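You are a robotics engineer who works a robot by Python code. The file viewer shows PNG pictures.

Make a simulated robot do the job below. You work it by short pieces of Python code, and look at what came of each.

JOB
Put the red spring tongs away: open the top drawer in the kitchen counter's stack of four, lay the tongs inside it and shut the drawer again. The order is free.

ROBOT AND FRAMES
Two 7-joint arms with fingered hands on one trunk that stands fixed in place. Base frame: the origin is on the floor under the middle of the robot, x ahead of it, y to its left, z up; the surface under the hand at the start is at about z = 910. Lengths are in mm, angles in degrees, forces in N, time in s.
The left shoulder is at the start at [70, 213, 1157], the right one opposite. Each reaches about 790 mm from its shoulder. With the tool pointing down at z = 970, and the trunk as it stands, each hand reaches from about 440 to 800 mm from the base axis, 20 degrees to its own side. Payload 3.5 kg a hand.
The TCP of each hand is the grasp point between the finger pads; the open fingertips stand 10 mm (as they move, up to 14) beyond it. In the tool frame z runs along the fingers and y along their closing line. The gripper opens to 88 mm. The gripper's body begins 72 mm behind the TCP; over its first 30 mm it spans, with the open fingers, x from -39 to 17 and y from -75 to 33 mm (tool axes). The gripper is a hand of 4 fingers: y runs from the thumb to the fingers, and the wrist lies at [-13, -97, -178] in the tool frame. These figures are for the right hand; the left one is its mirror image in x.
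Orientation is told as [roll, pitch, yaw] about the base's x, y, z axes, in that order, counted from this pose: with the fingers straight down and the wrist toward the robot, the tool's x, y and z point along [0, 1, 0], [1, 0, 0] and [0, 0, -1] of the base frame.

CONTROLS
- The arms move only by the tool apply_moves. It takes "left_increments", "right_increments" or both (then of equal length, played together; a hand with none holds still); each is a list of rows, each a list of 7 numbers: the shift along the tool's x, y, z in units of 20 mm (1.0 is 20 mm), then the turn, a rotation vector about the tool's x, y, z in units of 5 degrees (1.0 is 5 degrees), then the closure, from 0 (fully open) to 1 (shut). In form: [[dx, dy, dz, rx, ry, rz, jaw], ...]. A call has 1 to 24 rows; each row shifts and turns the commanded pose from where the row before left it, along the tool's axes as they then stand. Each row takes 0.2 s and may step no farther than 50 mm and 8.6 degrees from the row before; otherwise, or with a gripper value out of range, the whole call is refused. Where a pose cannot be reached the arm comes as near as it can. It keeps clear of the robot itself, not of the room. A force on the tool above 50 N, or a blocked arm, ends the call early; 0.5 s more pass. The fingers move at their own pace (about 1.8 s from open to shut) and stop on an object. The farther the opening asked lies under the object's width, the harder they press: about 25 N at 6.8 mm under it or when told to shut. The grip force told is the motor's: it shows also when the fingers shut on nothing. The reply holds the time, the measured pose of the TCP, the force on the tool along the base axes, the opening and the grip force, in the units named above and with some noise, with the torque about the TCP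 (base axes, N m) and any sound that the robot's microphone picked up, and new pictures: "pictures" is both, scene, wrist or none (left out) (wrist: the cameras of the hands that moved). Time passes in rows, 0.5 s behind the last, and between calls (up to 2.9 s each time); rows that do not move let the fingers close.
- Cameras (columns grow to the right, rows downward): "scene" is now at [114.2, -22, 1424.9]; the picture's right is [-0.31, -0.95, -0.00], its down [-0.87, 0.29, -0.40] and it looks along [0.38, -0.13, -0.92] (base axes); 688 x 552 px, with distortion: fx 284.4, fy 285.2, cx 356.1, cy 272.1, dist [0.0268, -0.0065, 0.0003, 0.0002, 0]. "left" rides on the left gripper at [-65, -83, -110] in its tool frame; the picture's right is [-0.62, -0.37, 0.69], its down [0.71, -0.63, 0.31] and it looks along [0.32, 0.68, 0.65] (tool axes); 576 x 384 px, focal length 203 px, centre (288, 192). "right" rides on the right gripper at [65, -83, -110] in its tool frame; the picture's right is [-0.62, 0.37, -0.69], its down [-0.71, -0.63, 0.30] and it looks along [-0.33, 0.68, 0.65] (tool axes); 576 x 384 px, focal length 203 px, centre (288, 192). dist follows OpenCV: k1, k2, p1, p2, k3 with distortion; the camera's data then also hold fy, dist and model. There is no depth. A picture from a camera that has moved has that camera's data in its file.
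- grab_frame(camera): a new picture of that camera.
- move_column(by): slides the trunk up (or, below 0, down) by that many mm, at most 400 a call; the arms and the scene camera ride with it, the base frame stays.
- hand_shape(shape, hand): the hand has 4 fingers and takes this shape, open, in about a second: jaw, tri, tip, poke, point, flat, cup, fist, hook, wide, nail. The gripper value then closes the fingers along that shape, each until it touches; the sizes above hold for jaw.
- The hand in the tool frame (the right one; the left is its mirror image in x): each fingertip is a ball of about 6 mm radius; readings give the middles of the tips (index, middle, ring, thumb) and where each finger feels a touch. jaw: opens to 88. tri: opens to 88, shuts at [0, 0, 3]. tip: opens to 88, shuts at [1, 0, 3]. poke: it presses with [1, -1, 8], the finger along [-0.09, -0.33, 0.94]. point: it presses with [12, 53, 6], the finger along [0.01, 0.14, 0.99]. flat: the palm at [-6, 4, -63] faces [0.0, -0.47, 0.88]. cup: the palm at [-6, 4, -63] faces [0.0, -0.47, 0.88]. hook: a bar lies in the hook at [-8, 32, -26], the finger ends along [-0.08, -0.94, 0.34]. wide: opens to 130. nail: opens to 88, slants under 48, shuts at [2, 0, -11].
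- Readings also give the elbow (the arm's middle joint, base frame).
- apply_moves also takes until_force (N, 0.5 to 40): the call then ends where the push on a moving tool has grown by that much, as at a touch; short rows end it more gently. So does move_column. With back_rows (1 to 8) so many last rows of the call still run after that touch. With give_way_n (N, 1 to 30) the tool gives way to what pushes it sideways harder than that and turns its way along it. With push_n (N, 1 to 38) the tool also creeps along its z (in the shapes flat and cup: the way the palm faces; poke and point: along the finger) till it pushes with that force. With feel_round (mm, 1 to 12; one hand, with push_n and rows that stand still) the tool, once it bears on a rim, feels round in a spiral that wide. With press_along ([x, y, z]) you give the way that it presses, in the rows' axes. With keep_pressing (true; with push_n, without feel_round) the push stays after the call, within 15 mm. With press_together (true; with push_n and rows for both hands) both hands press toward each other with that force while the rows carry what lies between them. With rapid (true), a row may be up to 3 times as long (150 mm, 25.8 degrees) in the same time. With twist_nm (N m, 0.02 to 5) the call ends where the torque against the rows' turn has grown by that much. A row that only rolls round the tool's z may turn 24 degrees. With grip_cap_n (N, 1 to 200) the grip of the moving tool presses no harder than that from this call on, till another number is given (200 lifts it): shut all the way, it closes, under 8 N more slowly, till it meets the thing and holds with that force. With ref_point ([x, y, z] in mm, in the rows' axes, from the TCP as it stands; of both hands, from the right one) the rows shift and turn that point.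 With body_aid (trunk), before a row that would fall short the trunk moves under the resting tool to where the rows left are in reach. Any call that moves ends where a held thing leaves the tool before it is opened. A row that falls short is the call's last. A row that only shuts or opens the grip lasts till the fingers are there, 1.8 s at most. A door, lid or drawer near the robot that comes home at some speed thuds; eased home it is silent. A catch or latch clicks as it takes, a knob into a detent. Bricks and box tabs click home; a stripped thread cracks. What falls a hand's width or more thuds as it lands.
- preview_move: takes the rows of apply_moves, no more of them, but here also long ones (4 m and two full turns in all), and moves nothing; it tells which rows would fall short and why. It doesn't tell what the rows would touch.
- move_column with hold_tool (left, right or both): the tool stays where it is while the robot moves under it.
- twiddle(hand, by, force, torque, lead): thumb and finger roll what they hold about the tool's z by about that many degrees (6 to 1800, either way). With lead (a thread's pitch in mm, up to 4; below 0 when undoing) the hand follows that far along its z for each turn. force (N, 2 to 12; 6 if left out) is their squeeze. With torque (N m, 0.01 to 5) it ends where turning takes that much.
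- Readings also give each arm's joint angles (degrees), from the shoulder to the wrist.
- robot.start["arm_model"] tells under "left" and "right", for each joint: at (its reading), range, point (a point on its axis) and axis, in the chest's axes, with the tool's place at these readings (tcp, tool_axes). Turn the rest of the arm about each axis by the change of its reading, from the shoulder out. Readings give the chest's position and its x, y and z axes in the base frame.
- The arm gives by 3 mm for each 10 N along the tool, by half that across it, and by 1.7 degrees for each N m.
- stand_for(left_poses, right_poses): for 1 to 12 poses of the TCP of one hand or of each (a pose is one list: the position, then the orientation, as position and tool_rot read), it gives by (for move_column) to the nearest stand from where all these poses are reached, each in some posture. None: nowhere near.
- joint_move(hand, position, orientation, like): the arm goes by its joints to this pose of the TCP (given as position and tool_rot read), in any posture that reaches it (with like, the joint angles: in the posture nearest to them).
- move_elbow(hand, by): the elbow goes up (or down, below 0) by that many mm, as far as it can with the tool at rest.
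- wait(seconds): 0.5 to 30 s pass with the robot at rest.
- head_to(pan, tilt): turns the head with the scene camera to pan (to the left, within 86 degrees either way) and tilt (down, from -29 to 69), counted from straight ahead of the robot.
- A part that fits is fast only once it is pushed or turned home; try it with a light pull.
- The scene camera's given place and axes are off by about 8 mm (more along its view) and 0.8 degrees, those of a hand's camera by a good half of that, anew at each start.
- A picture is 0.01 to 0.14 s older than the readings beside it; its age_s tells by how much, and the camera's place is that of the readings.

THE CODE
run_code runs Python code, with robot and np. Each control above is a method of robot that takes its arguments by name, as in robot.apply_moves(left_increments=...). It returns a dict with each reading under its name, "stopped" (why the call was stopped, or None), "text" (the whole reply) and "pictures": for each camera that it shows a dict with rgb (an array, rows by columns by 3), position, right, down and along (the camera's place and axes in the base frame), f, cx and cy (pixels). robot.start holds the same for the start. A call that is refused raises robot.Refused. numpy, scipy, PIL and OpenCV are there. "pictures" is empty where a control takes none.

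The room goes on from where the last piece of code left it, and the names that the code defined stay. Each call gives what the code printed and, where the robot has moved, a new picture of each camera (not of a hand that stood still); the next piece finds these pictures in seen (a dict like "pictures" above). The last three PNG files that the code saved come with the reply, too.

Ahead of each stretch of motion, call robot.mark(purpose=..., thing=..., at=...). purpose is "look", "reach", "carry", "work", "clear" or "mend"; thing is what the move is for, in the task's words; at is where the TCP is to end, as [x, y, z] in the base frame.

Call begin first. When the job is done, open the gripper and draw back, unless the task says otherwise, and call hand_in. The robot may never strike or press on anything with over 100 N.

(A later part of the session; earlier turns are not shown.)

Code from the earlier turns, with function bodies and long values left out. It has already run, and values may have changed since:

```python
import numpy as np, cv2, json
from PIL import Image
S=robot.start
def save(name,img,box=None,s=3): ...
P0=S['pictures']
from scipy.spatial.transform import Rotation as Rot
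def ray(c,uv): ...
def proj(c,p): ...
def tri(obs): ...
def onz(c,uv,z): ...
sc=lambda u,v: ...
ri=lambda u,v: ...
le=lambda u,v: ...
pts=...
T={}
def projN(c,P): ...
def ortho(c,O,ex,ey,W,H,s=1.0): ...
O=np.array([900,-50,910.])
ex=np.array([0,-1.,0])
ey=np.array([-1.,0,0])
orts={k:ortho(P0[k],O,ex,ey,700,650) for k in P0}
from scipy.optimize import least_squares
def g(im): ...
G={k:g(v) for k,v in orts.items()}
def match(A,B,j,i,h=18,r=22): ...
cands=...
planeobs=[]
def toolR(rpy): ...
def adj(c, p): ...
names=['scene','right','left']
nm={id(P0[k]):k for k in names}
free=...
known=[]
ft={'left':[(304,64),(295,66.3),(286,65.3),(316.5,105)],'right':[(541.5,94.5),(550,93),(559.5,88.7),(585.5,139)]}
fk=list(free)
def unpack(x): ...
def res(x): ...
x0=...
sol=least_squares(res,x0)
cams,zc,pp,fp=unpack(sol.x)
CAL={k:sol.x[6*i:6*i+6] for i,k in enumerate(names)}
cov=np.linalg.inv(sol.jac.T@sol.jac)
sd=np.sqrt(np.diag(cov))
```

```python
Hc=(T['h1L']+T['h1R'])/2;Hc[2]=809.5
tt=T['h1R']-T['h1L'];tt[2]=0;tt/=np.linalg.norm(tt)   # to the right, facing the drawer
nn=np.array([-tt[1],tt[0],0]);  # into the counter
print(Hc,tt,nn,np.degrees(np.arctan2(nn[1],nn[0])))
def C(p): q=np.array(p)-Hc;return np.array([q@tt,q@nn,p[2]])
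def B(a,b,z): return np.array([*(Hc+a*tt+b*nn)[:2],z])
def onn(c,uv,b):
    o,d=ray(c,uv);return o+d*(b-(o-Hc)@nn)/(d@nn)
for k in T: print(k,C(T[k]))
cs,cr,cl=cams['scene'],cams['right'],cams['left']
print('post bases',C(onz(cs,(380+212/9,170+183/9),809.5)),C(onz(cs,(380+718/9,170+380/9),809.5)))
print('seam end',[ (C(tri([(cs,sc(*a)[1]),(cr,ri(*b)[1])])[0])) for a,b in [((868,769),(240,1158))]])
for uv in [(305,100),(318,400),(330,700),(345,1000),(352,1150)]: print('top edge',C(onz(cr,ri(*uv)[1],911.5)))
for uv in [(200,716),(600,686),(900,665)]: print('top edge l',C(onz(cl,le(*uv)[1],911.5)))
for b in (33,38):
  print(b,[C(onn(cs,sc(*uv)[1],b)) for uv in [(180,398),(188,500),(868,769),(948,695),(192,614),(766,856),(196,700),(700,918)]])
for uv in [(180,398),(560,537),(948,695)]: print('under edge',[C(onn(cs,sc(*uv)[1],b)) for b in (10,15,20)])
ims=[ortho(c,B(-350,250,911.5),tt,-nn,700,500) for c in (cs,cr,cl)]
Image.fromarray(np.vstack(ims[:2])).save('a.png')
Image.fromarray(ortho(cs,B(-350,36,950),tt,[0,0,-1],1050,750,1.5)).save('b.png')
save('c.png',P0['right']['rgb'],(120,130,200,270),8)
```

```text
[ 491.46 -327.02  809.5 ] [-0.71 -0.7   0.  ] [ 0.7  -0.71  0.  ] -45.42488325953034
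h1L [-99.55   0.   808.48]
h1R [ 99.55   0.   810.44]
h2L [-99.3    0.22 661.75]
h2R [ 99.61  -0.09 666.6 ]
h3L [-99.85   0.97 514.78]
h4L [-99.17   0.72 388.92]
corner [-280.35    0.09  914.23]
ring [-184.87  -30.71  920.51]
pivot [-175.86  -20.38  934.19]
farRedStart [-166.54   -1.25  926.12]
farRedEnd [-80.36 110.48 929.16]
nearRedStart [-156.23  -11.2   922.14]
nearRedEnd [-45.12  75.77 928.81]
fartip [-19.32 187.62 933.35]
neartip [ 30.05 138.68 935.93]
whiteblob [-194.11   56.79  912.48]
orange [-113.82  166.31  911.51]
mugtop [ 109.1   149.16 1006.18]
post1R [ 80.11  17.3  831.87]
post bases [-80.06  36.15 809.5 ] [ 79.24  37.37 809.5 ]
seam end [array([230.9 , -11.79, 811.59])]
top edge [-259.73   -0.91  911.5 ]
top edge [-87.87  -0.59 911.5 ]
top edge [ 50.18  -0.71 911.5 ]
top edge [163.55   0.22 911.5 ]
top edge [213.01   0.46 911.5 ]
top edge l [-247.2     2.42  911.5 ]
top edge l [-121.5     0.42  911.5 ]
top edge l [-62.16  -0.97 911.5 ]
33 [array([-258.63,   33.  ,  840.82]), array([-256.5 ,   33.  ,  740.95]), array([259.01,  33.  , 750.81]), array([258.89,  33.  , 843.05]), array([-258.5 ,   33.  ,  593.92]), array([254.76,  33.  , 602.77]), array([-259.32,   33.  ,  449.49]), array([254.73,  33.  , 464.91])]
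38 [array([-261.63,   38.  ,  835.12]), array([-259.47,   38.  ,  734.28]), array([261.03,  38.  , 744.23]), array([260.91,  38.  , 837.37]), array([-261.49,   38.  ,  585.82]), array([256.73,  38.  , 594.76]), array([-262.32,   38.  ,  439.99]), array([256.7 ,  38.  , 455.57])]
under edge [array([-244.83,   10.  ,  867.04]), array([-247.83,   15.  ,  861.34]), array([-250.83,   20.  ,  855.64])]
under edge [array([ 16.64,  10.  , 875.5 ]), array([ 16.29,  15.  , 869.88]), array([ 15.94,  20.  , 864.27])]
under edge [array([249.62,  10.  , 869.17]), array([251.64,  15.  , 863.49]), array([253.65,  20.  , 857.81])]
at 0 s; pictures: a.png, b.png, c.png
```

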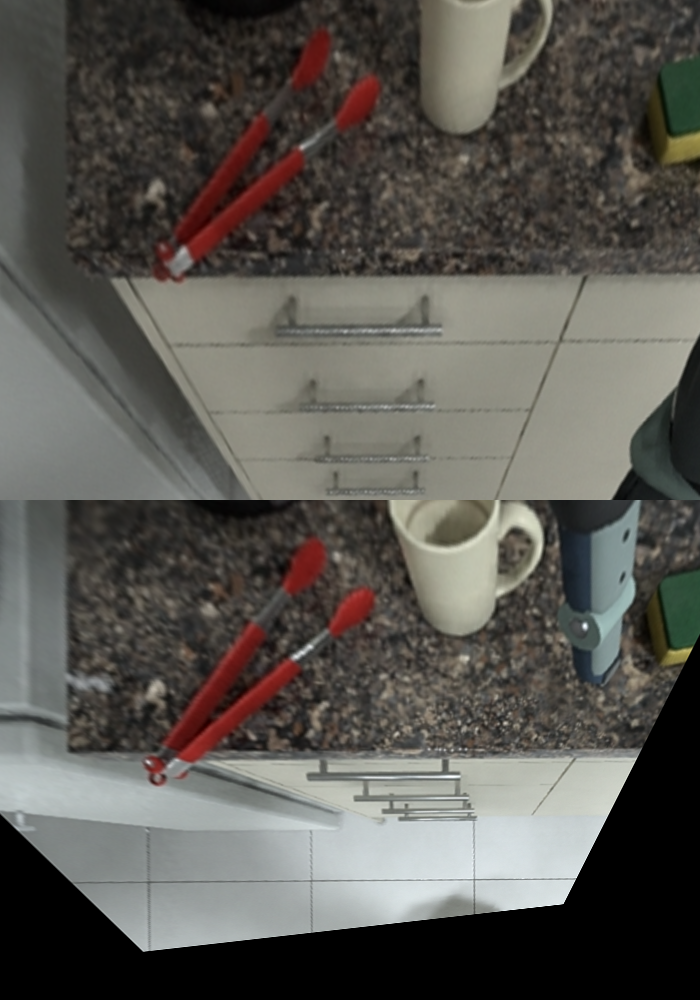

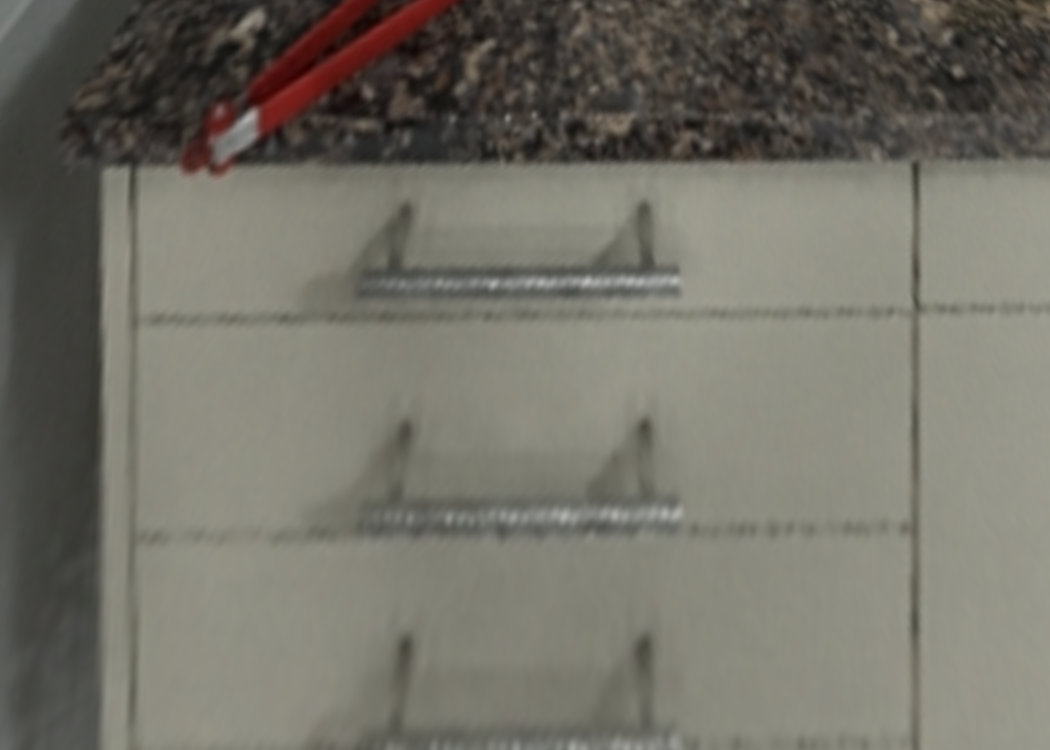

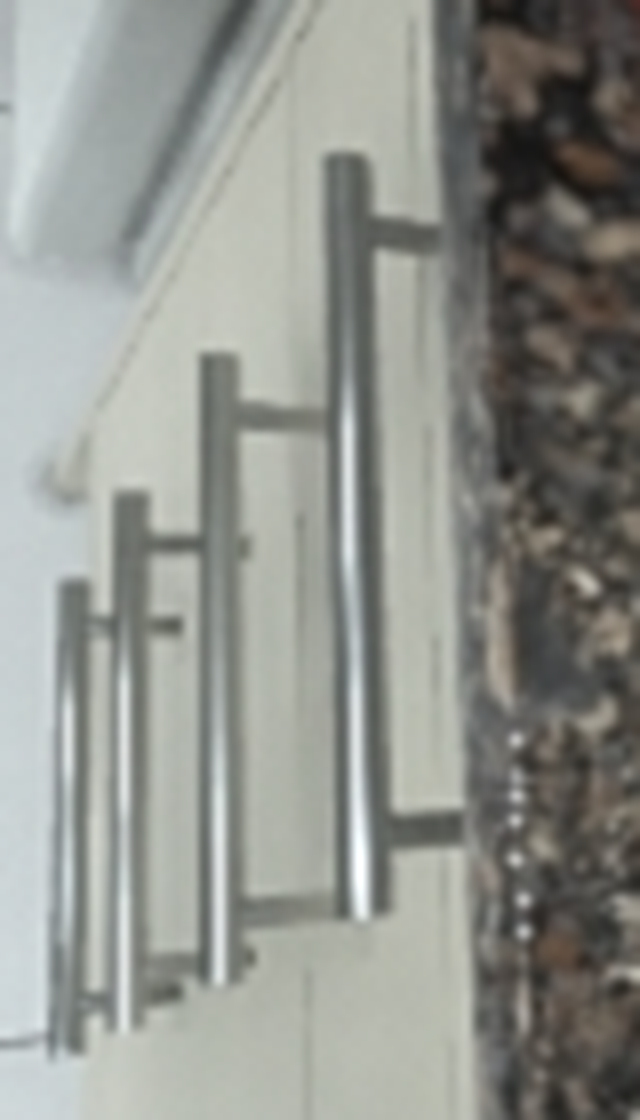

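```python
YAW=np.degrees(np.arctan2(nn[1],nn[0]))
R0=np.array([[0,1,0],[1,0,0],[0,0,-1.]]).T
def rpyOf(R): return Rot.from_matrix(R@R0.T).as_euler('xyz',degrees=True)
def rows_between(poses,jaws):
    out=[]
    for (p0,Ra),(p1,Rb),j in zip(poses[:-1],poses[1:],jaws):
        d=Ra.T@(np.array(p1)-p0)/20; r=np.degrees(Rot.from_matrix(Ra.T@Rb).as_rotvec())/5
        out.append([*map(float,d),*map(float,r),float(j)])
    return out
LP=lambda a,b,phi,dy=0,z=809.5:[*B(a,b,z),0,-phi,YAW+dy]
for phi in (50,60,70):
  for op in (250,300,340):
    print(phi,op,robot.stand_for(left_poses=[list(map(float,LP(-30,0,phi))),list(map(float,LP(-30,-op,phi)))],right_poses=[[602,-300,922,0,0,0],list(map(float,[*B(0,-110,770),0,0,YAW]))])['text'])
cur={h:(np.array(S[h+'_position']),toolR(S[h+'_tool_rot'])) for h in('left','right')}
def P(l): return (np.array(l[:3],float),toolR(l[3:]))
ps=[cur['left'],P(LP(-30,-90,60,z=870)),P(LP(-30,0,60))]+[P(LP(-30,-o,60)) for o in (100,200,250,300,350)]
print(robot.preview_move(left_increments=rows_between(ps,[0.5]*7))['text'])
```

```text
50 250 by: -200.0
50 300 by: -100.0
50 340 by: -100.0
60 250 by: -200.0
60 300 by: None
60 340 by: None
70 250 by: -200.0
70 300 by: None
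70 340 by: None
left hand would fall short: row 1, 2, 3 (row 1: the arm would meet the robot's body; short by 83.0 mm and 18.0 degrees; another posture of the arm reaches the last pose; with body_aid the robot looks for a place from which the rows are in reach)
left fingertips at the last pose, as now bent (base frame): [[281.0, -78.0, 851.0], [292.0, -69.0, 851.0], [300.0, -58.0, 853.0], [249.0, -39.0, 766.0]]
at 0 s; pictures: scene
```

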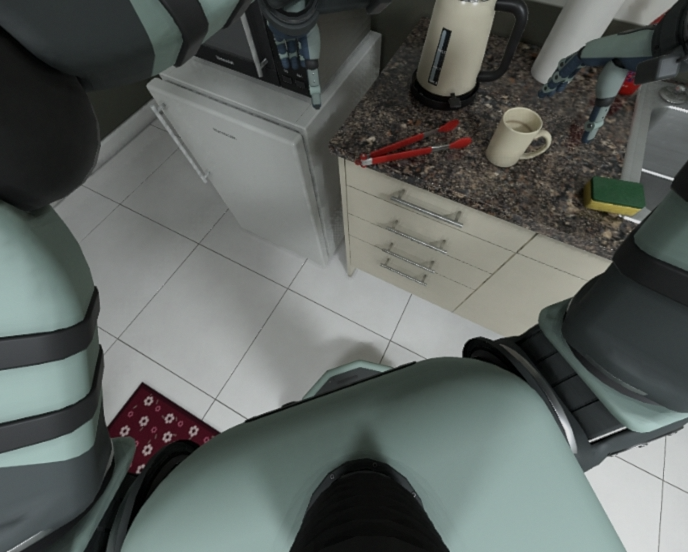

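```python
AM=S['arm_model'];CH=np.array(S['chest position']);CA=np.array(S['chest axes']).T
def fk_(h,q,dz=0):
    m=AM[h];R=np.eye(3);t=np.zeros(3);js=[]
    for i in range(7):
        p=np.array(m['point'][i]);ax=np.array(m['axis'][i]);ax=ax/np.linalg.norm(ax)
        js.append(R@p+t)
        Ri=Rot.from_rotvec(ax*np.radians(q[i]-m['at'][i])).as_matrix()
        t=R@(p-Ri@p)+t;R=R@Ri
    tcp=R@np.array(m['tcp'])+t;Rt=R@np.array(m['tool_axes']).T
    off=CH+[0,0,dz]
    return CA@tcp+off,CA@Rt,[CA@j+off for j in js]
def ik(h,p,R,q0,dz=0,w=0.02):
    rg=np.array(AM[h]['range']);q0=np.clip(q0,rg[:,0]+1e-3,rg[:,1]-1e-3)
    def f(q):
        a,b,_=fk_(h,q,dz);return np.r_[a-p,300*Rot.from_matrix(b@R.T).as_rotvec(),w*(q-q0)]
    s=least_squares(f,q0,bounds=(rg[:,0],rg[:,1]),max_nfev=60)
    return s.x,np.linalg.norm(s.fun[:6])
print(fk_('left',S['left_joint angles'])[0],fk_('right',S['right_joint angles'])[0])
F=lambda l:list(map(float,l))
for phi in (40,50,60):
  for a,dy in ((-30,0),(-45,0),(-45,-15)):
    print(phi,a,dy,[ (op,robot.stand_for(left_poses=[F(LP(a,-op,phi,dy))])['text']) for op in (0,150,250,300,340)])
print(robot.stand_for(right_poses=[[602,-300,922,0,0,0],F([*B(0,-110,770),0,0,YAW])])['text'])
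```

```text
[ 552.74  -78.78 1152.07] [ 378.12 -412.98 1143.75]
40 -30 0 [(0, 'by: -300.0'), (150, 'by: 0.0'), (250, 'by: 0.0'), (300, 'by: 0.0'), (340, 'by: 0.0')]
40 -45 0 [(0, 'by: -300.0'), (150, 'by: 0.0'), (250, 'by: 0.0'), (300, 'by: 0.0'), (340, 'by: 0.0')]
40 -45 -15 [(0, 'by: -200.0'), (150, 'by: 0.0'), (250, 'by: 0.0'), (300, 'by: 0.0'), (340, 'by: 0.0')]
50 -30 0 [(0, 'by: -200.0'), (150, 'by: 0.0'), (250, 'by: 0.0'), (300, 'by: 0.0'), (340, 'by: 0.0')]
50 -45 0 [(0, 'by: -200.0'), (150, 'by: 0.0'), (250, 'by: 0.0'), (300, 'by: 0.0'), (340, 'by: 0.0')]
50 -45 -15 [(0, 'by: -300.0'), (150, 'by: 0.0'), (250, 'by: 0.0'), (300, 'by: 0.0'), (340, 'by: 0.0')]
60 -30 0 [(0, 'by: -300.0'), (150, 'by: 0.0'), (250, 'by: 0.0'), (300, 'by: 0.0'), (340, 'by: 0.0')]
60 -45 0 [(0, 'by: -300.0'), (150, 'by: 0.0'), (250, 'by: 0.0'), (300, 'by: 0.0'), (340, 'by: 0.0')]
60 -45 -15 [(0, 'by: -300.0'), (150, 'by: -100.0'), (250, 'by: 0.0'), (300, 'by: 0.0'), (340, 'by: 0.0')]
by: 0.0
at 0 s; pictures: scene
```

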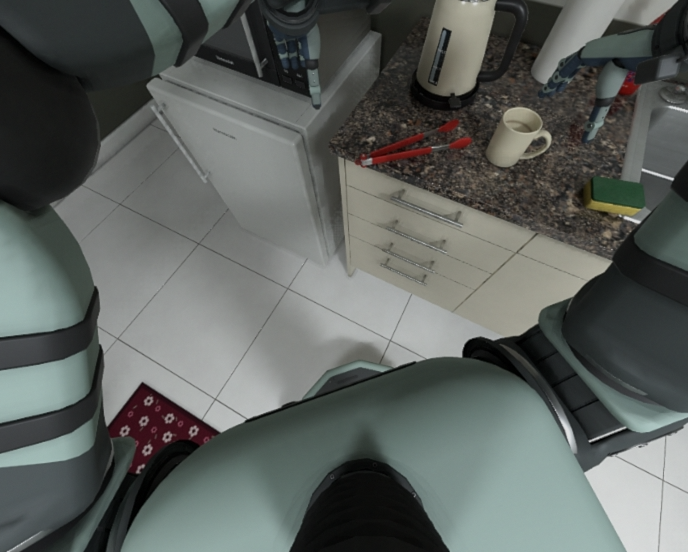

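```python
np.set_printoptions(precision=0)
qL=np.array(S['left_joint angles']);qR=np.array(S['right_joint angles'])
def interp(A,Bp,n):
    rv=Rot.from_matrix(Bp[1]@A[1].T).as_rotvec()
    return [(A[0]+(Bp[0]-A[0])*s,Rot.from_rotvec(rv*s).as_matrix()@A[1]) for s in np.linspace(0,1,n+1)[1:]]
for dz in (-150,-200,-250):
  for phi,a,dy in ((50,-35,0),(60,-35,0),(50,-35,10)):
    q=qL.copy();A=(cur['left'][0]+[0,0,dz],cur['left'][1])
    print('dz',dz,'phi',phi,a,dy)
    for op in (60,0,150,300):
        tg=P(LP(a,-op,phi,dy))
        for p,R in interp(A,tg,5): q,e=ik('left',p,R,q,dz)
        A=tg;js=fk_('left',q,dz)[2]
        print('   ',op,q,round(e,1),'elbow',js[3],'j5',js[4],'wrist',js[5])
```

```text
dz -150 phi 50 -35 0
    60 [109. -23.  38.  91. -18.  62. -46.] 0.0 elbow [ 327.   82. 1070.] j5 [354. -55. 896.] wrist [ 344. -109.  850.]
    0 [ 98. -23.  45.  72. -15.  49. -54.] 0.0 elbow [ 333.   80. 1021.] j5 [385. -88. 884.] wrist [ 386. -152.  850.]
    150 [109. -23.  26. 110. -65.  75. -83.] 0.1 elbow [ 329.   87. 1071.] j5 [317.  16. 860.] wrist [281. -45. 850.]
    300 [117. -23.  40. 143.  16. 110. -11.] 0.0 elbow [ 315.   81. 1107.] j5 [205.  51. 915.] wrist [176.  61. 850.]
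dz -150 phi 60 -35 0
    60 [ 96. -23.  31.  83. -53.  64. -78.] 0.0 elbow [ 336.   85. 1009.] j5 [363. -39. 824.] wrist [ 341. -107.  815.]
    0 [ 87. -23.  40.  65. -38.  50. -73.] 0.0 elbow [332.  81. 971.] j5 [388. -78. 825.] wrist [ 383. -149.  815.]
    150 [  77.   -6.   43.  103.  -84.   49. -136.] 0.0 elbow [348. 164. 920.] j5 [275.  14. 770.] wrist [278. -43. 815.]
    300 [  52.   20.   50.  134.  -84.   19. -172.] 16.9 elbow [280. 293. 815.] j5 [147. 119. 774.] wrist [188.  70. 807.]
dz -150 phi 50 -35 10
    60 [104. -23.  50.  90.   8.  70. -36.] 0.0 elbow [ 328.   78. 1054.] j5 [325. -89. 906.] wrist [ 320. -134.  850.]
    0 [ 91. -23.  55.  71.  -7.  58. -61.] 0.0 elbow [332.  77. 997.] j5 [ 363. -112.  881.] wrist [ 362. -177.  850.]
    150 [108. -18.  44. 112. -18.  86. -54.] 0.0 elbow [ 336.  103. 1072.] j5 [289. -21. 892.] wrist [257. -70. 850.]
    300 [111. -21.  41. 141.  -2. 115. -33.] 1.7 elbow [ 329.   92. 1081.] j5 [201.  46. 904.] wrist [153.  36. 851.]
dz -200 phi 50 -35 0
    60 [120. -23.  43.  96.  -4.  60. -30.] 0.0 elbow [ 307.   80. 1073.] j5 [343. -63. 905.] wrist [ 344. -109.  850.]
    0 [109. -23.  47.  77.  -6.  48. -43.] 0.0 elbow [ 325.   79. 1023.] j5 [380. -94. 892.] wrist [ 386. -152.  850.]
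    150 [126. -19.  40. 118. -20.  75. -42.] 0.0 elbow [ 303.  102. 1101.] j5 [302.  -1. 902.] wrist [281. -45. 850.]
    300 [130. -23.  42. 144.   2. 103. -17.] 21.9 elbow [ 284.   80. 1111.] j5 [212.  48. 902.] wrist [185.  46. 835.]
dz -200 phi 60 -35 0
    60 [109. -23.  35.  91. -40.  68. -62.] 0.1 elbow [ 327.   83. 1023.] j5 [362. -43. 842.] wrist [ 341. -107.  815.]
    0 [100. -23.  42.  73. -29.  55. -61.] 0.0 elbow [333.  81. 981.] j5 [389. -81. 837.] wrist [ 383. -149.  815.]
    150 [  85.   -6.   46.  110.  -84.   55. -136.] 0.0 elbow [358. 164. 913.] j5 [282.  12. 767.] wrist [278. -43. 815.]
    300 [  60.   20.   51.  142.  -84.   27. -172.] 31.0 elbow [306. 294. 799.] j5 [167. 123. 764.] wrist [203.  75. 804.]
dz -200 phi 50 -35 10
    60 [114. -23.  57.  93.  26.  66. -19.] 0.0 elbow [ 315.   76. 1049.] j5 [ 311. -102.  914.] wrist [ 320. -134.  850.]
    0 [102. -23.  59.  76.   8.  57. -46.] 0.0 elbow [328.  76. 998.] j5 [ 357. -120.  894.] wrist [ 362. -177.  850.]
    150 [106.  -8.  62. 117.  11.  84. -45.] 0.0 elbow [ 350.  148. 1023.] j5 [282. -26. 900.] wrist [257. -70. 850.]
    300 [103.  -6.  58. 144.  11. 112. -45.] 13.4 elbow [ 356.  161. 1007.] j5 [205.  47. 888.] wrist [154.  25. 842.]
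dz -250 phi 50 -35 0
    60 [131. -22.  47.  98.   5.  55. -19.] 0.0 elbow [ 282.   82. 1066.] j5 [331. -69. 908.] wrist [ 344. -109.  850.]
    0 [119. -23.  50.  80.   2.  45. -32.] 0.0 elbow [ 308.   78. 1017.] j5 [372. -98. 896.] wrist [ 386. -152.  850.]
    150 [129.  -9.  54. 121.   3.  69. -31.] 0.0 elbow [ 303.  144. 1075.] j5 [290.  -5. 909.] wrist [281. -45. 850.]
    300 [125.  -4.  56. 144.   7.  91. -34.] 42.4 elbow [ 317.  170. 1062.] j5 [227.  53. 894.] wrist [196.  27. 834.]
dz -250 phi 60 -35 0
    60 [124. -23.  41.  97. -18.  68. -38.] 0.0 elbow [ 301.   81. 1036.] j5 [347. -54. 863.] wrist [ 341. -107.  815.]
    0 [112. -23.  45.  79. -17.  56. -47.] 0.0 elbow [321.  80. 986.] j5 [383. -86. 850.] wrist [ 383. -149.  815.]
    150 [121. -23.  29. 114. -84.  77. -97.] 5.5 elbow [ 311.   85. 1021.] j5 [320.  15. 809.] wrist [281. -45. 819.]
    300 [133. -23.  45. 144.   4. 111. -15.] 31.5 elbow [ 275.   80. 1073.] j5 [210.  43. 862.] wrist [186.  42. 794.]
dz -250 phi 50 -35 10
    60 [124. -23.  61.  95.  36.  60.  -7.] 0.0 elbow [ 294.   75. 1041.] j5 [ 297. -109.  913.] wrist [ 320. -134.  850.]
    0 [112. -23.  63.  78.  20.  54. -34.] 0.0 elbow [317.  75. 991.] j5 [ 348. -127.  900.] wrist [ 362. -177.  850.]
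    150 [ 98.  -2.  83. 119.  42.  82. -38.] 0.0 elbow [360. 174. 943.] j5 [277. -30. 906.] wrist [257. -70. 850.]
    300 [ 80.   5.  85. 144.  28. 108. -65.] 32.0 elbow [361. 210. 855.] j5 [212.  44. 868.] wrist [159.   5. 839.]
at 0 s; pictures: none, as the robot has not moved
```

```python
def sh(Pp,dz): return (Pp[0]-[0,0,dz],Pp[1])
def short(t): return t.split('\n')[0][:170]
for dz in (-150,-200,-250):
  for phi,a,dy in ((50,-45,0),(60,-45,0),(50,-45,10),(60,-45,10)):
    ps=[cur['left']]+[sh(P(l),dz) for l in [LP(a,-70,phi,dy,z=850),LP(a,0,phi,dy)]+[LP(a,-o,phi,dy) for o in (50,100,150,200,240,270,300)]]
    r=robot.preview_move(left_increments=rows_between(ps,[0.5]*20))
    print(dz,phi,a,dy,short(r['text']))
print(r.keys())
```

```text
-150 50 -45 0 left hand would fall short: row 5, 8, 9 (row 5: the arm would meet the robot's body; short by 5.0 mm and 0.0 degrees; another posture of the arm reaches the last pose; wi
-150 60 -45 0 left hand would fall short: row 1, 9 (row 1: the arm would meet the robot's body; short by 35.0 mm and 11.0 degrees; another posture of the arm reaches the last pose; wit
-150 50 -45 10 left hand would fall short: row 1, 9 (row 1: the arm would meet the robot's body; short by 10.0 mm and 3.0 degrees; the last pose is in reach with the trunk moved by 50.0
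-150 60 -45 10 left hand would fall short: row 1, 6, 7, 8, 9 (row 1: the arm would meet the robot's body; short by 31.0 mm and 9.0 degrees; another posture of the arm reaches the last p
-200 50 -45 0 left hand would fall short: row 6, 8, 9 (row 6: the arm would meet the robot's body; short by 41.0 mm and 0.0 degrees; the last pose is in reach with the trunk moved by 5
-200 60 -45 0 left hand would fall short: row 1, 8, 9 (row 1: the arm would meet the robot's body; short by 21.0 mm and 8.0 degrees; the last pose is in reach with the trunk moved by 5
-200 50 -45 10 left hand would fall short: row 2, 9 (row 2: the arm would meet the robot's body; short by 49.0 mm and 0.0 degrees; the last pose is in reach with the trunk moved by 100.
-200 60 -45 10 left hand would fall short: row 1, 6, 7, 8, 9 (row 1: the arm would meet the robot's body; short by 34.0 mm and 11.0 degrees; the last pose is in reach with the trunk mov
-250 50 -45 0 left hand would fall short: row 8, 9 (row 8: joint 4 at its end (1 is at the shoulder); short by 19.0 mm and 0.0 degrees; the last pose is in reach with the trunk moved b
-250 60 -45 0 left hand would fall short: row 1, 7, 8, 9 (row 1: the arm would meet the robot's body; short by 10.0 mm and 4.0 degrees; the last pose is in reach with the trunk moved b
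-250 50 -45 10 left hand would fall short: row 8, 9 (row 8: joint 4 at its end (1 is at the shoulder); short by 12.0 mm and 0.0 degrees; the last pose is in reach with the trunk moved b
-250 60 -45 10 left hand would fall short: row 1, 8, 9 (row 1: the arm would meet the robot's body; short by 19.0 mm and 7.0 degrees; the last pose is in reach with the trunk moved by 1
dict_keys(['stopped', 'text', 'left hand would fall short', 'left fingertips at the last pose, as now bent (base frame)', 'pictures'])
at 0 s; pictures: scene
```

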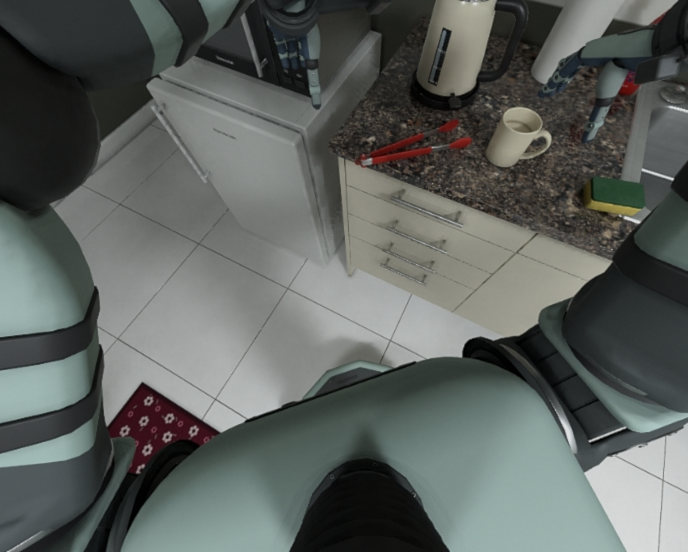

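```python
def HP(a,b,phi,psi,z=809.5):
    R=toolR([0,-phi,YAW])@Rot.from_euler('y',psi,degrees=True).as_matrix()
    return (B(a,b,z),R)
Rr=HP(0,0,55,-15)[1];print('wrist in counter axes',C(Hc+Rr@[13,-97,-178]))
import re
def short(r):
    t=r['left hand would fall short'] if 'left hand would fall short' in r else r['text']
    return str(t)[:110]
for dz in (-150,-200,-250):
  for phi in (45,55):
   for psi in (0,-12,-24):
    a=-42
    pre=sh(HP(a,-60,phi,psi,z=845),dz)
    ps=[cur['left']]+interp(cur['left'],pre,8)+[sh(HP(a,-o,phi,psi),dz) for o in (0,40,80,120,160,200,230,260,290,320)]
    r=robot.preview_move(left_increments=rows_between(ps,[0.5]*24))
    print(dz,phi,psi,short(r))
```

```text
wrist in counter axes [ -59. -194.  827.]
-150 45 0 row 14, 16, 17, 18 (row 14: the arm would meet the robot's body; short by 27.0 mm and 0.0 degrees; the last po
-150 45 -12 row 18 (row 18: joint 4, 5 at its end (1 is at the shoulder); short by 20.0 mm and 0.0 degrees; the last pose 
-150 45 -24 every row is in reach
left fingertips at the last pose, as now bent (base frame): [[316.0, -97.0, 994.0], [328
-150 55 0 row 8, 17, 18 (row 8: the arm would meet the robot's body; short by 21.0 mm and 6.0 degrees; the last pose is 
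-150 55 -12 every row is in reach
left fingertips at the last pose, as now bent (base frame): [[312.0, -93.0, 999.0], [324
-150 55 -24 every row is in reach
left fingertips at the last pose, as now bent (base frame): [[311.0, -93.0, 1000.0], [32
-200 45 0 row 17, 18 (row 17: joint 4 at its end (1 is at the shoulder); short by 25.0 mm and 0.0 degrees; the last pose
-200 45 -12 row 17, 18 (row 17: joint 4, 5 at its end (1 is at the shoulder); short by 19.0 mm and 0.0 degrees; the last p
-200 45 -24 row 18 (row 18: joint 4 at its end (1 is at the shoulder); short by 30.0 mm and 0.0 degrees; the last pose is 
-200 55 0 row 8, 16, 17, 18 (row 8: the arm would meet the robot's body; short by 7.0 mm and 2.0 degrees; the last pose 
-200 55 -12 row 17, 18 (row 17: joint 4, 5 at its end (1 is at the shoulder); short by 7.0 mm and 0.0 degrees; the last po
-200 55 -24 row 18 (row 18: joint 4 at its end (1 is at the shoulder); short by 14.0 mm and 0.0 degrees; the last pose is 
-250 45 0 row 16, 17, 18 (row 16: joint 4 at its end (1 is at the shoulder); short by 8.0 mm and 0.0 degrees; the last p
-250 45 -12 row 16, 17, 18 (row 16: joint 4 at its end (1 is at the shoulder); short by 4.0 mm and 0.0 degrees; the last p
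-250 45 -24 row 17, 18 (row 17: joint 4 at its end (1 is at the shoulder); short by 18.0 mm and 0.0 degrees; the last pose
-250 55 0 row 13, 15, 16, 17, 18 (row 13: the arm would meet the robot's body; short by 8.0 mm and 0.0 degrees; the last
-250 55 -12 row 17, 18 (row 17: joint 4, 5 at its end (1 is at the shoulder); short by 32.0 mm and 0.0 degrees; the last p
-250 55 -24 row 17, 18 (row 17: joint 4 at its end (1 is at the shoulder); short by 12.0 mm and 0.0 degrees; the last pose
at 0 s; pictures: scene
```

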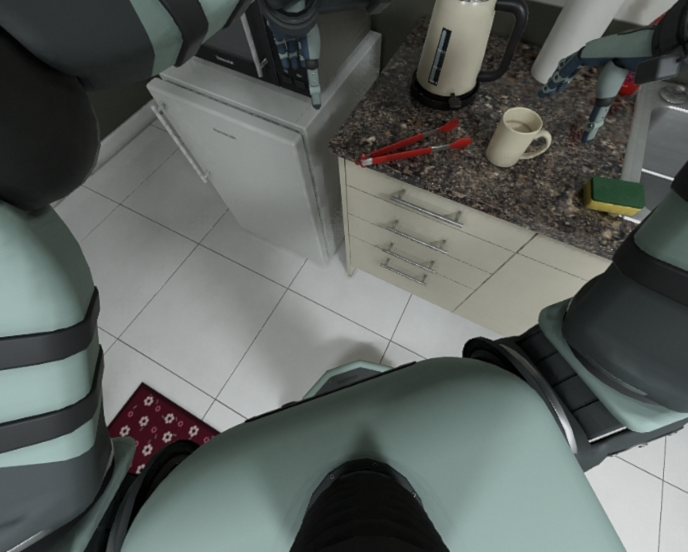

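```python
def RP(p,yaw,pitch=0,roll=0): return (np.array(p,float),toolR([roll,pitch,yaw]))
def both(L,Rr,jl,jr): return dict(left_increments=rows_between(L,jl),right_increments=rows_between(Rr,jr))
for dz in (-125,-150,-175):
  for phi,psi in ((55,-15),(55,-20),(60,-18)):
    a=-40
    pre=sh(HP(a,-60,phi,psi,z=845),dz)
    L=[cur['left']]+interp(cur['left'],pre,5)+[sh(HP(a,-o,phi,psi),dz) for o in (0,60,120,180,240,300,300,300,300,300,300,300,300,240,180,120,60,0)]
    hov=sh(RP([602,-300,1000],0),dz);gr=sh(RP([602,-300,922],0),dz);ov=sh(RP(B(0,-110,980),YAW),dz);pl=sh(RP(B(0,-110,765),YAW),dz)
    Rr=[cur['right']]+interp(cur['right'],hov,5)+[hov]*6+[gr,hov,ov]+interp(ov,pl,2)+interp(pl,ov,2)+[ov]*5
    r=robot.preview_move(**both(L,Rr,[.5]*24,[.3]*24))
    print(dz,phi,psi,[l[:200] for l in r['text'].split('\n') if 'fingertips' not in l])
```

```text
-125 55 -15 ["right hand would fall short: row 14 (row 14: the arm would meet the robot's body; short by 131.0 mm and 31.0 degrees; another posture of the arm reaches the last pose; with body_aid the robot looks fo"]
-125 55 -20 ["right hand would fall short: row 14 (row 14: the arm would meet the robot's body; short by 131.0 mm and 31.0 degrees; another posture of the arm reaches the last pose; with body_aid the robot looks fo"]
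-125 60 -18 ["right hand would fall short: row 14 (row 14: the arm would meet the robot's body; short by 131.0 mm and 31.0 degrees; another posture of the arm reaches the last pose; with body_aid the robot looks fo"]
-150 55 -15 ["right hand would fall short: row 14 (row 14: the arm would meet the robot's body; short by 128.0 mm and 30.0 degrees; another posture of the arm reaches the last pose; with body_aid the robot looks fo"]
-150 55 -20 ["right hand would fall short: row 14 (row 14: the arm would meet the robot's body; short by 128.0 mm and 30.0 degrees; another posture of the arm reaches the last pose; with body_aid the robot looks fo"]
-150 60 -18 ["right hand would fall short: row 14 (row 14: the arm would meet the robot's body; short by 128.0 mm and 30.0 degrees; another posture of the arm reaches the last pose; with body_aid the robot looks fo"]
-175 55 -15 ["right hand would fall short: row 14 (row 14: the arm would meet the robot's body; short by 128.0 mm and 30.0 degrees; another posture of the arm reaches the last pose; with body_aid the robot looks fo"]
-175 55 -20 ["right hand would fall short: row 14 (row 14: the arm would meet the robot's body; short by 128.0 mm and 30.0 degrees; another posture of the arm reaches the last pose; with body_aid the robot looks fo"]
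-175 60 -18 ["right hand would fall short: row 14 (row 14: the arm would meet the robot's body; short by 128.0 mm and 30.0 degrees; another posture of the arm reaches the last pose; with body_aid the robot looks fo"]
at 0 s; pictures: scene
```

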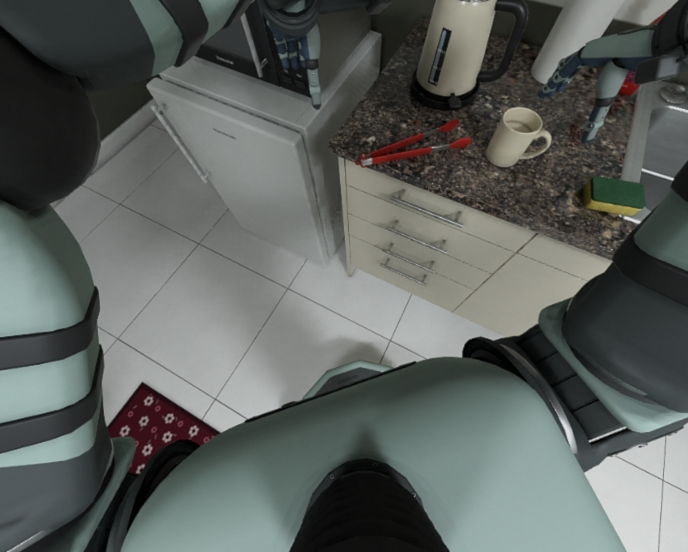

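```python
dz=-150
phi,psi,a=55,-18,-40
pre=sh(HP(a,-60,phi,psi,z=845),dz)
hov=sh(RP([602,-300,1000],0),dz);gr=sh(RP([602,-300,922],0),dz)
for aa,yw,pit in ((0,YAW,0),(60,YAW,0),(0,-30,0),(60,-30,0),(0,YAW,-15),(60,YAW,-15)):
    ov=sh(RP(B(aa,-110,950),yw,pit),dz);pl=sh(RP(B(aa,-110,765),yw,pit),dz)
    L=[cur['left']]+interp(cur['left'],pre,4)+[sh(HP(a,-o,phi,psi),dz) for o in (0,100,200,300)+(300,)*16]
    Rr=[cur['right']]+interp(cur['right'],hov,4)+[hov]*3+[gr,hov]+interp(hov,ov,8)+interp(ov,pl,4)+interp(pl,ov,3)
    r=robot.preview_move(**both(L,Rr,[.5]*24,[.3]*24))
    print(aa,yw,pit,[l[:200] for l in r['text'].split('\n') if 'fingertips' not in l])
q=qR.copy();A=cur['right']
for tg in (hov,gr,hov,sh(RP(B(0,-110,950),YAW),dz),sh(RP(B(0,-110,765),YAW),dz)):
    for p,R in interp(A,tg,6): q,e=ik('right',p,R,q,0)
    A=tg;js=fk_('right',q,dz)[2];print(q,round(e,1),'elbow',js[3],'j5',js[4],'wrist',js[5])
```

```text
0 -45.42488325953034 0 ["right hand would fall short: row 13 (row 13: the arm would meet the robot's body; short by 25.0 mm and 6.0 degrees; another posture of the arm reaches the last pose; with body_aid the robot looks for "]
60 -45.42488325953034 0 ["right hand would fall short: row 12, 19, 20, 21, 22, 23 (row 12: the arm would meet the robot's body; short by 9.0 mm and 2.0 degrees; another posture of the arm reaches the last pose; with body_aid t"]
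0 -30 0 ["right hand would fall short: row 13 (row 13: the arm would meet the robot's body; short by 25.0 mm and 4.0 degrees; another posture of the arm reaches the last pose; with body_aid the robot looks for "]
60 -30 0 ["right hand would fall short: row 15, 16, 17, 18, 19, 20, 21, 22, 23, 24 (row 15: the arm would meet the robot's body; short by 28.0 mm and 4.0 degrees; another posture of the arm reaches the last pose"]
0 -45.42488325953034 -15 ["right hand would fall short: row 12 (row 12: the arm would meet the robot's body; short by 24.0 mm and 6.0 degrees; another posture of the arm reaches the last pose; with body_aid the robot looks for "]
60 -45.42488325953034 -15 ["right hand would fall short: row 12, 17, 18, 19, 20, 21, 22, 23, 24 (row 12: the arm would meet the robot's body; short by 19.0 mm and 4.0 degrees; the last pose is in reach with the trunk moved by -4"]
[144.  -7. -41.  78. -47. -25.  17.] 0.0 elbow [ 261. -193. 1232.] j5 [ 442. -321. 1213.] wrist [ 505. -313. 1178.]
[138. -10. -41.  87. -43. -13.  12.] 0.0 elbow [ 283. -181. 1210.] j5 [ 450. -316. 1147.] wrist [ 505. -313. 1100.]
[144.  -7. -41.  78. -47. -25.  17.] 0.0 elbow [ 261. -193. 1233.] j5 [ 442. -321. 1212.] wrist [ 505. -313. 1178.]
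[170. -23. -10. 125.   0. -22.  44.] 37.5 elbow [ 144. -102. 1272.] j5 [ 321. -176. 1156.] wrist [ 372. -202. 1112.]
[144. -23.  -1. 135.  14.  12.  63.] 0.0 elbow [ 253.  -97. 1209.] j5 [ 321. -153. 1003.] wrist [ 337. -189.  943.]
at 0 s; pictures: scene
```

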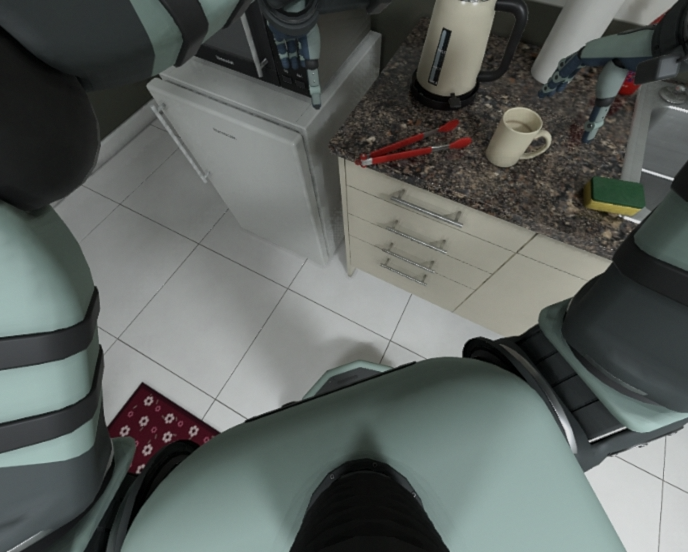

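```python
def ikfix(h,p,R,q0,j,val,dz=0):
    rg=np.array(AM[h]['range']);q0=np.clip(q0,rg[:,0]+1e-3,rg[:,1]-1e-3)
    def f(q):
        a,b,_=fk_(h,q,dz);return np.r_[a-p,300*Rot.from_matrix(b@R.T).as_rotvec(),3*(q[j]-val)]
    s=least_squares(f,q0,bounds=(rg[:,0],rg[:,1]),max_nfev=40)
    return s.x,np.linalg.norm(s.fun)
for name,tg in (('hov',RP([602,-300,980],0)),('gr',RP([602,-300,922],0)),('ov',RP(B(0,-100,945),YAW)),('ov30',RP(B(-30,-100,945),-30)),('pl',RP(B(0,-110,765),YAW))):
    print(name);q=np.array([144,-7,-41,78,-47,-25,17.])
    for v in (-15,-5,5,15,25,35):
        q,e=ikfix('right',*tg,q,1,v,-150);js=fk_('right',q,-150)[2];print('  ',q,round(e,1),'elbow',js[3],'j5',js[4])
```

```text
hov
   [131. -15. -64.  75. -67. -10.  29.] 0.0 elbow [ 296. -161. 1191.] j5 [ 453. -319. 1208.]
   [146.  -5. -34.  82. -38. -25.  10.] 0.0 elbow [ 256. -203. 1237.] j5 [ 442. -318. 1192.]
   [151.   5. -16.  85. -14. -29.  -4.] 0.0 elbow [ 235. -246. 1251.] j5 [ 439. -310. 1187.]
   [153.  15.  -0.  85.   7. -30. -17.] 0.0 elbow [ 225. -289. 1247.] j5 [ 440. -302. 1188.]
   [151.  25.  16.  84.  28. -27. -30.] 0.0 elbow [ 226. -329. 1230.] j5 [ 444. -296. 1192.]
   [143.  35.  39.  80.  51. -20. -44.] 0.0 elbow [ 238. -367. 1195.] j5 [ 450. -296. 1202.]
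gr
   [131. -15. -54.  84. -56.  -7.  20.] 0.0 elbow [ 300. -159. 1185.] j5 [ 455. -316. 1152.]
   [142.  -5. -32.  88. -34. -16.   6.] 0.0 elbow [ 272. -202. 1223.] j5 [ 447. -315. 1143.]
   [147.   5. -16.  90. -15. -20.  -5.] 0.0 elbow [ 254. -246. 1236.] j5 [ 445. -310. 1140.]
   [148.  15.  -2.  90.   3. -20. -16.] 0.0 elbow [ 243. -290. 1234.] j5 [ 445. -306. 1139.]
   [147.  25.  12.  89.  21. -19. -27.] 0.0 elbow [ 239. -331. 1218.] j5 [ 447. -302. 1142.]
   [142.  35.  30.  87.  39. -14. -38.] 0.0 elbow [ 243. -370. 1189.] j5 [ 452. -302. 1147.]
ov
   [170. -16.  -2. 125.  13. -21.  42.] 31.4 elbow [ 147. -134. 1282.] j5 [ 324. -170. 1151.]
   [170.  -2.  13. 126.  35. -20.  40.] 26.6 elbow [ 148. -195. 1292.] j5 [ 318. -156. 1152.]
   [170.   7.  21. 128.  47. -19.  37.] 14.8 elbow [ 147. -239. 1292.] j5 [ 307. -157. 1159.]
   [170.  15.  26. 129.  55. -18.  35.] 0.4 elbow [ 145. -277. 1286.] j5 [ 297. -164. 1167.]
   [163.  25.  38. 128.  71. -15.  33.] 0.0 elbow [ 170. -321. 1264.] j5 [ 299. -164. 1169.]
   [155.  33.  51. 128.  84. -12.  31.] 6.5 elbow [ 195. -356. 1234.] j5 [ 300. -169. 1172.]
ov30
   [170. -17.  -8. 125.  -0. -16.  30.] 26.4 elbow [ 146. -131. 1282.] j5 [ 325. -186. 1158.]
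   [170.  -3.   8. 125.  22. -15.  27.] 25.8 elbow [ 148. -192. 1292.] j5 [ 324. -170. 1156.]
   [170.   7.  18. 126.  37. -14.  25.] 15.9 elbow [ 147. -240. 1292.] j5 [ 314. -167. 1162.]
   [170.  15.  24. 127.  46. -13.  22.] 2.3 elbow [ 145. -279. 1286.] j5 [ 304. -174. 1169.]
   [165.  25.  35. 127.  60. -11.  20.] 0.0 elbow [ 165. -322. 1265.] j5 [ 304. -175. 1172.]
   [153.  35.  52. 126.  78.  -7.  17.] 0.0 elbow [ 199. -363. 1227.] j5 [ 308. -175. 1175.]
pl
   [143. -15.   5. 135.  23.  12.  61.] 0.0 elbow [ 262. -133. 1218.] j5 [ 321. -153. 1004.]
   [142.  -5.  13. 135.  36.  13.  60.] 0.0 elbow [ 272. -180. 1220.] j5 [ 322. -153. 1004.]
   [139.   5.  21. 135.  48.  14.  58.] 0.0 elbow [ 283. -228. 1211.] j5 [ 323. -153. 1004.]
   [134.  15.  30. 134.  62.  15.  57.] 0.0 elbow [ 294. -275. 1190.] j5 [ 325. -153. 1005.]
   [126.  25.  42. 134.  77.  17.  55.] 0.0 elbow [ 304. -319. 1153.] j5 [ 327. -154. 1005.]
   [121.  33.  50. 133.  84.  19.  51.] 10.9 elbow [ 301. -353. 1127.] j5 [ 331. -165. 1009.]
at 0 s; pictures: none, as the robot has not moved
```

```python
for dz in (-90,-110,-130):
  for aa in (-70,-30,10):
    phi,psi,a=56,-17,-40
    pre=sh(HP(a,-60,phi,psi,z=845),dz)
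    hov=sh(RP([602,-300,990],0),dz);gr=sh(RP([602,-300,922],0),dz);up=sh(RP([598,-298,950],0),dz)
    ov=sh(RP(B(aa,-95,935),YAW+8),dz);pl=sh(RP(B(aa,-110,765),YAW),dz)
    L=[cur['left']]+interp(cur['left'],pre,4)+[sh(HP(a,-o,phi,psi),dz) for o in (-5,100,200,300)+(300,)*16]
    Rr=[cur['right']]+interp(cur['right'],hov,4)+[hov]*3+[gr,up]+interp(up,ov,8)+interp(ov,pl,4)+interp(pl,ov,3)
    r=robot.preview_move(**both(L,Rr,[.5]*24,[.3]*24))
    print(dz,aa,[l[:150] for l in r['text'].split('\n') if 'fingertips' not in l])
```

```text
-90 -70 ["right hand would fall short: row 14 (row 14: the arm would meet the robot's body; short by 19.0 mm and 5.0 degrees; another posture of the arm reaches"]
-90 -30 ['every row is in reach']
-90 10 ['every row is in reach']
-110 -70 ["right hand would fall short: row 13 (row 13: the arm would meet the robot's body; short by 8.0 mm and 2.0 degrees; another posture of the arm reaches "]
-110 -30 ['every row is in reach']
-110 10 ["right hand would fall short: row 17 (row 17: the arm would meet the robot's body; short by 10.0 mm and 2.0 degrees; another posture of the arm reaches"]
-130 -70 ["right hand would fall short: row 16 (row 16: the arm would meet the robot's body; short by 19.0 mm and 5.0 degrees; another posture of the arm reaches"]
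-130 -30 ["right hand would fall short: row 15 (row 15: the arm would meet the robot's body; short by 19.0 mm and 4.0 degrees; another posture of the arm reaches"]
-130 10 ["right hand would fall short: row 16, 17 (row 16: the arm would meet the robot's body; short by 6.0 mm and 1.0 degrees; another posture of the arm reac"]
at 0 s; pictures: scene
```

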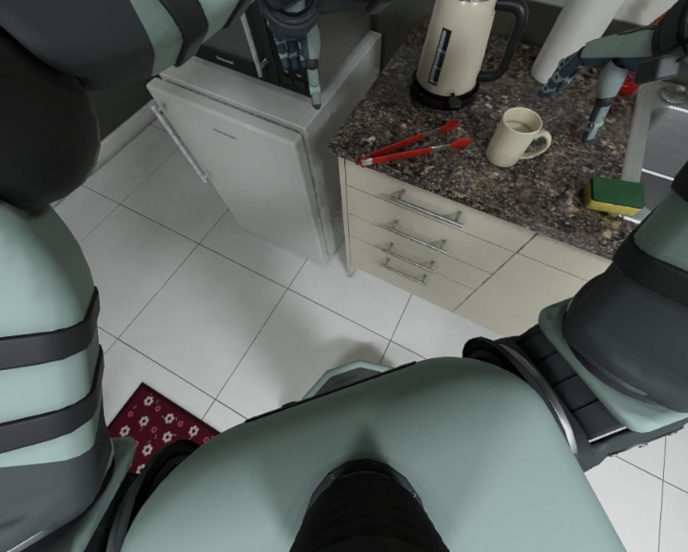

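```python
np.set_printoptions(precision=1)
last=None
def pose(r,h): return (np.array(r[h+'_position'],float),toolR(r[h+'_tool_rot']))
def show(r,hs=('left','right')):
    print('t',r['time_s'],'stopped',r['stopped'],'chest',r.get('chest position'))
    for l in r['text'].split('\n'):
        if any(l.startswith(h) for h in hs) or not any(l.startswith(x) for x in('left','right','time_s','chest','trunk','head')): print('  ',l)
    for h in hs: print('  ',h,'counter axes',C(r[h+'_position']))
def bez(pts,s):
    pts=[np.array(p,float) for p in pts]
    while len(pts)>1: pts=[a+(b-a)*s for a,b in zip(pts[:-1],pts[1:])]
    return pts[0]
def ease(n,k=0.6):
    u=np.linspace(0,1,n+1)[1:];return (1-k)*u+k*(3*u*u-2*u**3)
def curve(A,ctrl,Z,n,rs=(0,1),k=0.6):
    rv=Rot.from_matrix(Z[1]@A[1].T).as_rotvec()
    return [(bez([A[0],*ctrl,Z[0]],s),Rot.from_rotvec(rv*np.clip((s-rs[0])/(rs[1]-rs[0]),0,1)).as_matrix()@A[1]) for s in ease(n,k)]
def mx(rows):
    a=np.array(rows);return round(20*np.linalg.norm(a[:,:3],axis=1).max(),1),round(5*np.linalg.norm(a[:,3:6],axis=1).max(),1)
PHI,PSI,AH=56,-17,-33
g0=HP(AH,0,PHI,PSI);GL=(g0[0]+g0[1][:,2]*4,g0[1]);PRE=(GL[0]-GL[1][:,2]*50,GL[1])
dz=-110
A=(cur['left'][0]+[0,0,dz],cur['left'][1])
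path=curve(A,[B(-130,-135,900)],PRE,14)
for p,R in path: print(C(p),'ring finger',C(p+R@[23,50,0]))
ps=[A]+path+[GL]+[(GL[0]-nn*o,GL[1]) for o in (50,100,150,200,250,300)]
pv=robot.preview_move(left_increments=rows_between([sh(p,dz) for p in ps],[.58]*24));print(pv['text'])
if 'every row' in pv['text']:
    robot.mark(purpose='reach',thing='top drawer handle',at=F(PRE[0]))
    r=robot.move_column(by=dz);show(r)
    A=pose(r,'left');rows=rows_between([A]+curve(A,[B(-130,-135,900)],PRE,14),[.58]*14);print(mx(rows))
    pv=robot.preview_move(left_increments=rows);print(pv['text'])
    if 'every row' in pv['text']:
        r=robot.apply_moves(left_increments=rows);show(r);last=r
```

```text
[-212.6 -129.4 1029.9] ring finger [-263.7 -109.  1030.9]
[-203.1 -129.3 1015.5] ring finger [-253.3 -106.7 1018. ]
[-191.4 -128.4  998.2] ring finger [-240.1 -103.2 1002.7]
[-177.9 -126.2  978.9] ring finger [-224.8  -98.3  986. ]
[-163.1 -122.3  958.6] ring finger [-207.7  -91.8  968.8]
[-147.4 -116.6  938.3] ring finger [-189.5  -83.8  951.9]
[-131.4 -108.9  918.6] ring finger [-170.6  -74.3  935.9]
[-115.5  -99.4  900.2] ring finger [-151.6  -63.7  921.3]
[-100.1  -88.5  883.5] ring finger [-133.2  -52.2  908.4]
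[-85.7 -76.8 868.9] ring finger [-115.8  -40.5  897.3]
[-72.7 -64.8 856.6] ring finger [-100.2  -29.   888.1]
[-61.6 -53.4 846.6] ring finger [-86.7 -18.4 880.8]
[-52.7 -43.7 839.1] ring finger [-76.   -9.4 875.4]
[-46.4 -36.5 834.1] ring finger [-68.4  -2.9 871.8]
every row is in reach
left fingertips at the last pose, as now bent (base frame): [[320.0, -116.0, 958.0], [333.0, -110.0, 956.0], [344.0, -101.0, 955.0], [285.0, -74.0, 875.0]]
t 1.9 stopped None chest [2.8, -1.7, 1046.7]
   left_position: [555.9, -80.5, 1040.6]
   left_tool_rot: [0.1, 0.1, 0.1]
   left_ft_force: [0.4, 0.5, -1.2]
   left_torque: [0.01, 0.01, -0.02]
   left_width: 87.8
   left_grasp_force: 0.1
   left_shape: jaw
   left_fingertips: [[-5.0, 48.7, 2.2], [9.2, 49.6, 3.6], [23.3, 50.0, -0.2], [-0.1, -50.5, 0.7]]
   left_joint angles: [134.8, -14.9, 66.1, 55.9, 72.3, -20.5, -17.5]
   left_elbow: [276.1, 112.6, 1236.2]
   right_position: [382.4, -415.5, 1032.8]
   right_tool_rot: [0.1, 0.0, 0.1]
   right_ft_force: [0.7, -0.3, 0.0]
   right_torque: [0.02, -0.02, -0.05]
   right_width: 87.8
   right_grasp_force: 0.1
   right_shape: jaw
   right_fingertips: [[4.9, 49.2, 1.9], [-9.1, 49.9, 3.2], [-22.6, 50.0, 0.4], [-0.1, -49.8, 0.9]]
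   right_joint angles: [163.2, -5.1, -68.7, 117.6, -57.6, -24.1, -22.7]
   right_elbow: [164.4, -214.4, 1324.8]
   left counter axes [-218.9 -130.4 1040.6]
   right counter axes [ 139.8  -13.5 1032.8]
(np.float64(26.6), np.float64(7.2))
every row is in reach
left fingertips at the last pose, as now bent (base frame): [[514.0, -292.0, 875.0], [527.0, -286.0, 873.0], [538.0, -277.0, 873.0], [479.0, -249.0, 793.0]]
t 5.9 stopped None chest [3.2, -1.8, 1046.5]
   left_position: [498.7, -268.3, 835.6]
   left_tool_rot: [-17.0, -56.1, -45.5]
   left_ft_force: [-0.7, 0.9, 0.5]
   left_torque: [0.03, 0.01, 0.04]
   left_width: 37.2
   left_grasp_force: 0.1
   left_shape: jaw
   left_fingertips: [[-4.7, 25.7, 2.7], [8.6, 23.7, 2.5], [22.9, 25.3, -0.3], [-0.1, -25.4, 2.6]]
   left_joint angles: [90.3, -15.2, 33.7, 72.6, -49.8, 36.2, -65.7]
   left_elbow: [348.7, 121.4, 1023.4]
   right_position: [383.1, -415.2, 1032.7]
   right_tool_rot: [0.1, 0.0, 0.1]
   right_ft_force: [0.6, -0.5, -0.5]
   right_torque: [-0.03, 0.01, 0.0]
   right_width: 87.8
   right_grasp_force: 0.0
   right_shape: jaw
   right_fingertips: [[4.9, 49.2, 1.9], [-9.1, 49.9, 3.2], [-22.6, 50.0, 0.4], [-0.1, -49.8, 0.9]]
   right_joint angles: [163.2, -5.1, -68.8, 117.8, -57.8, -24.0, -22.8]
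   right_elbow: [164.2, -215.5, 1327.0]
   left joints allow a turn about the tool's z of: [140.0, -100.0]
   left counter axes [-46.4 -36.7 835.6]
   right counter axes [ 139.1  -13.2 1032.7]
at 6 s; pictures: scene, right, left
```

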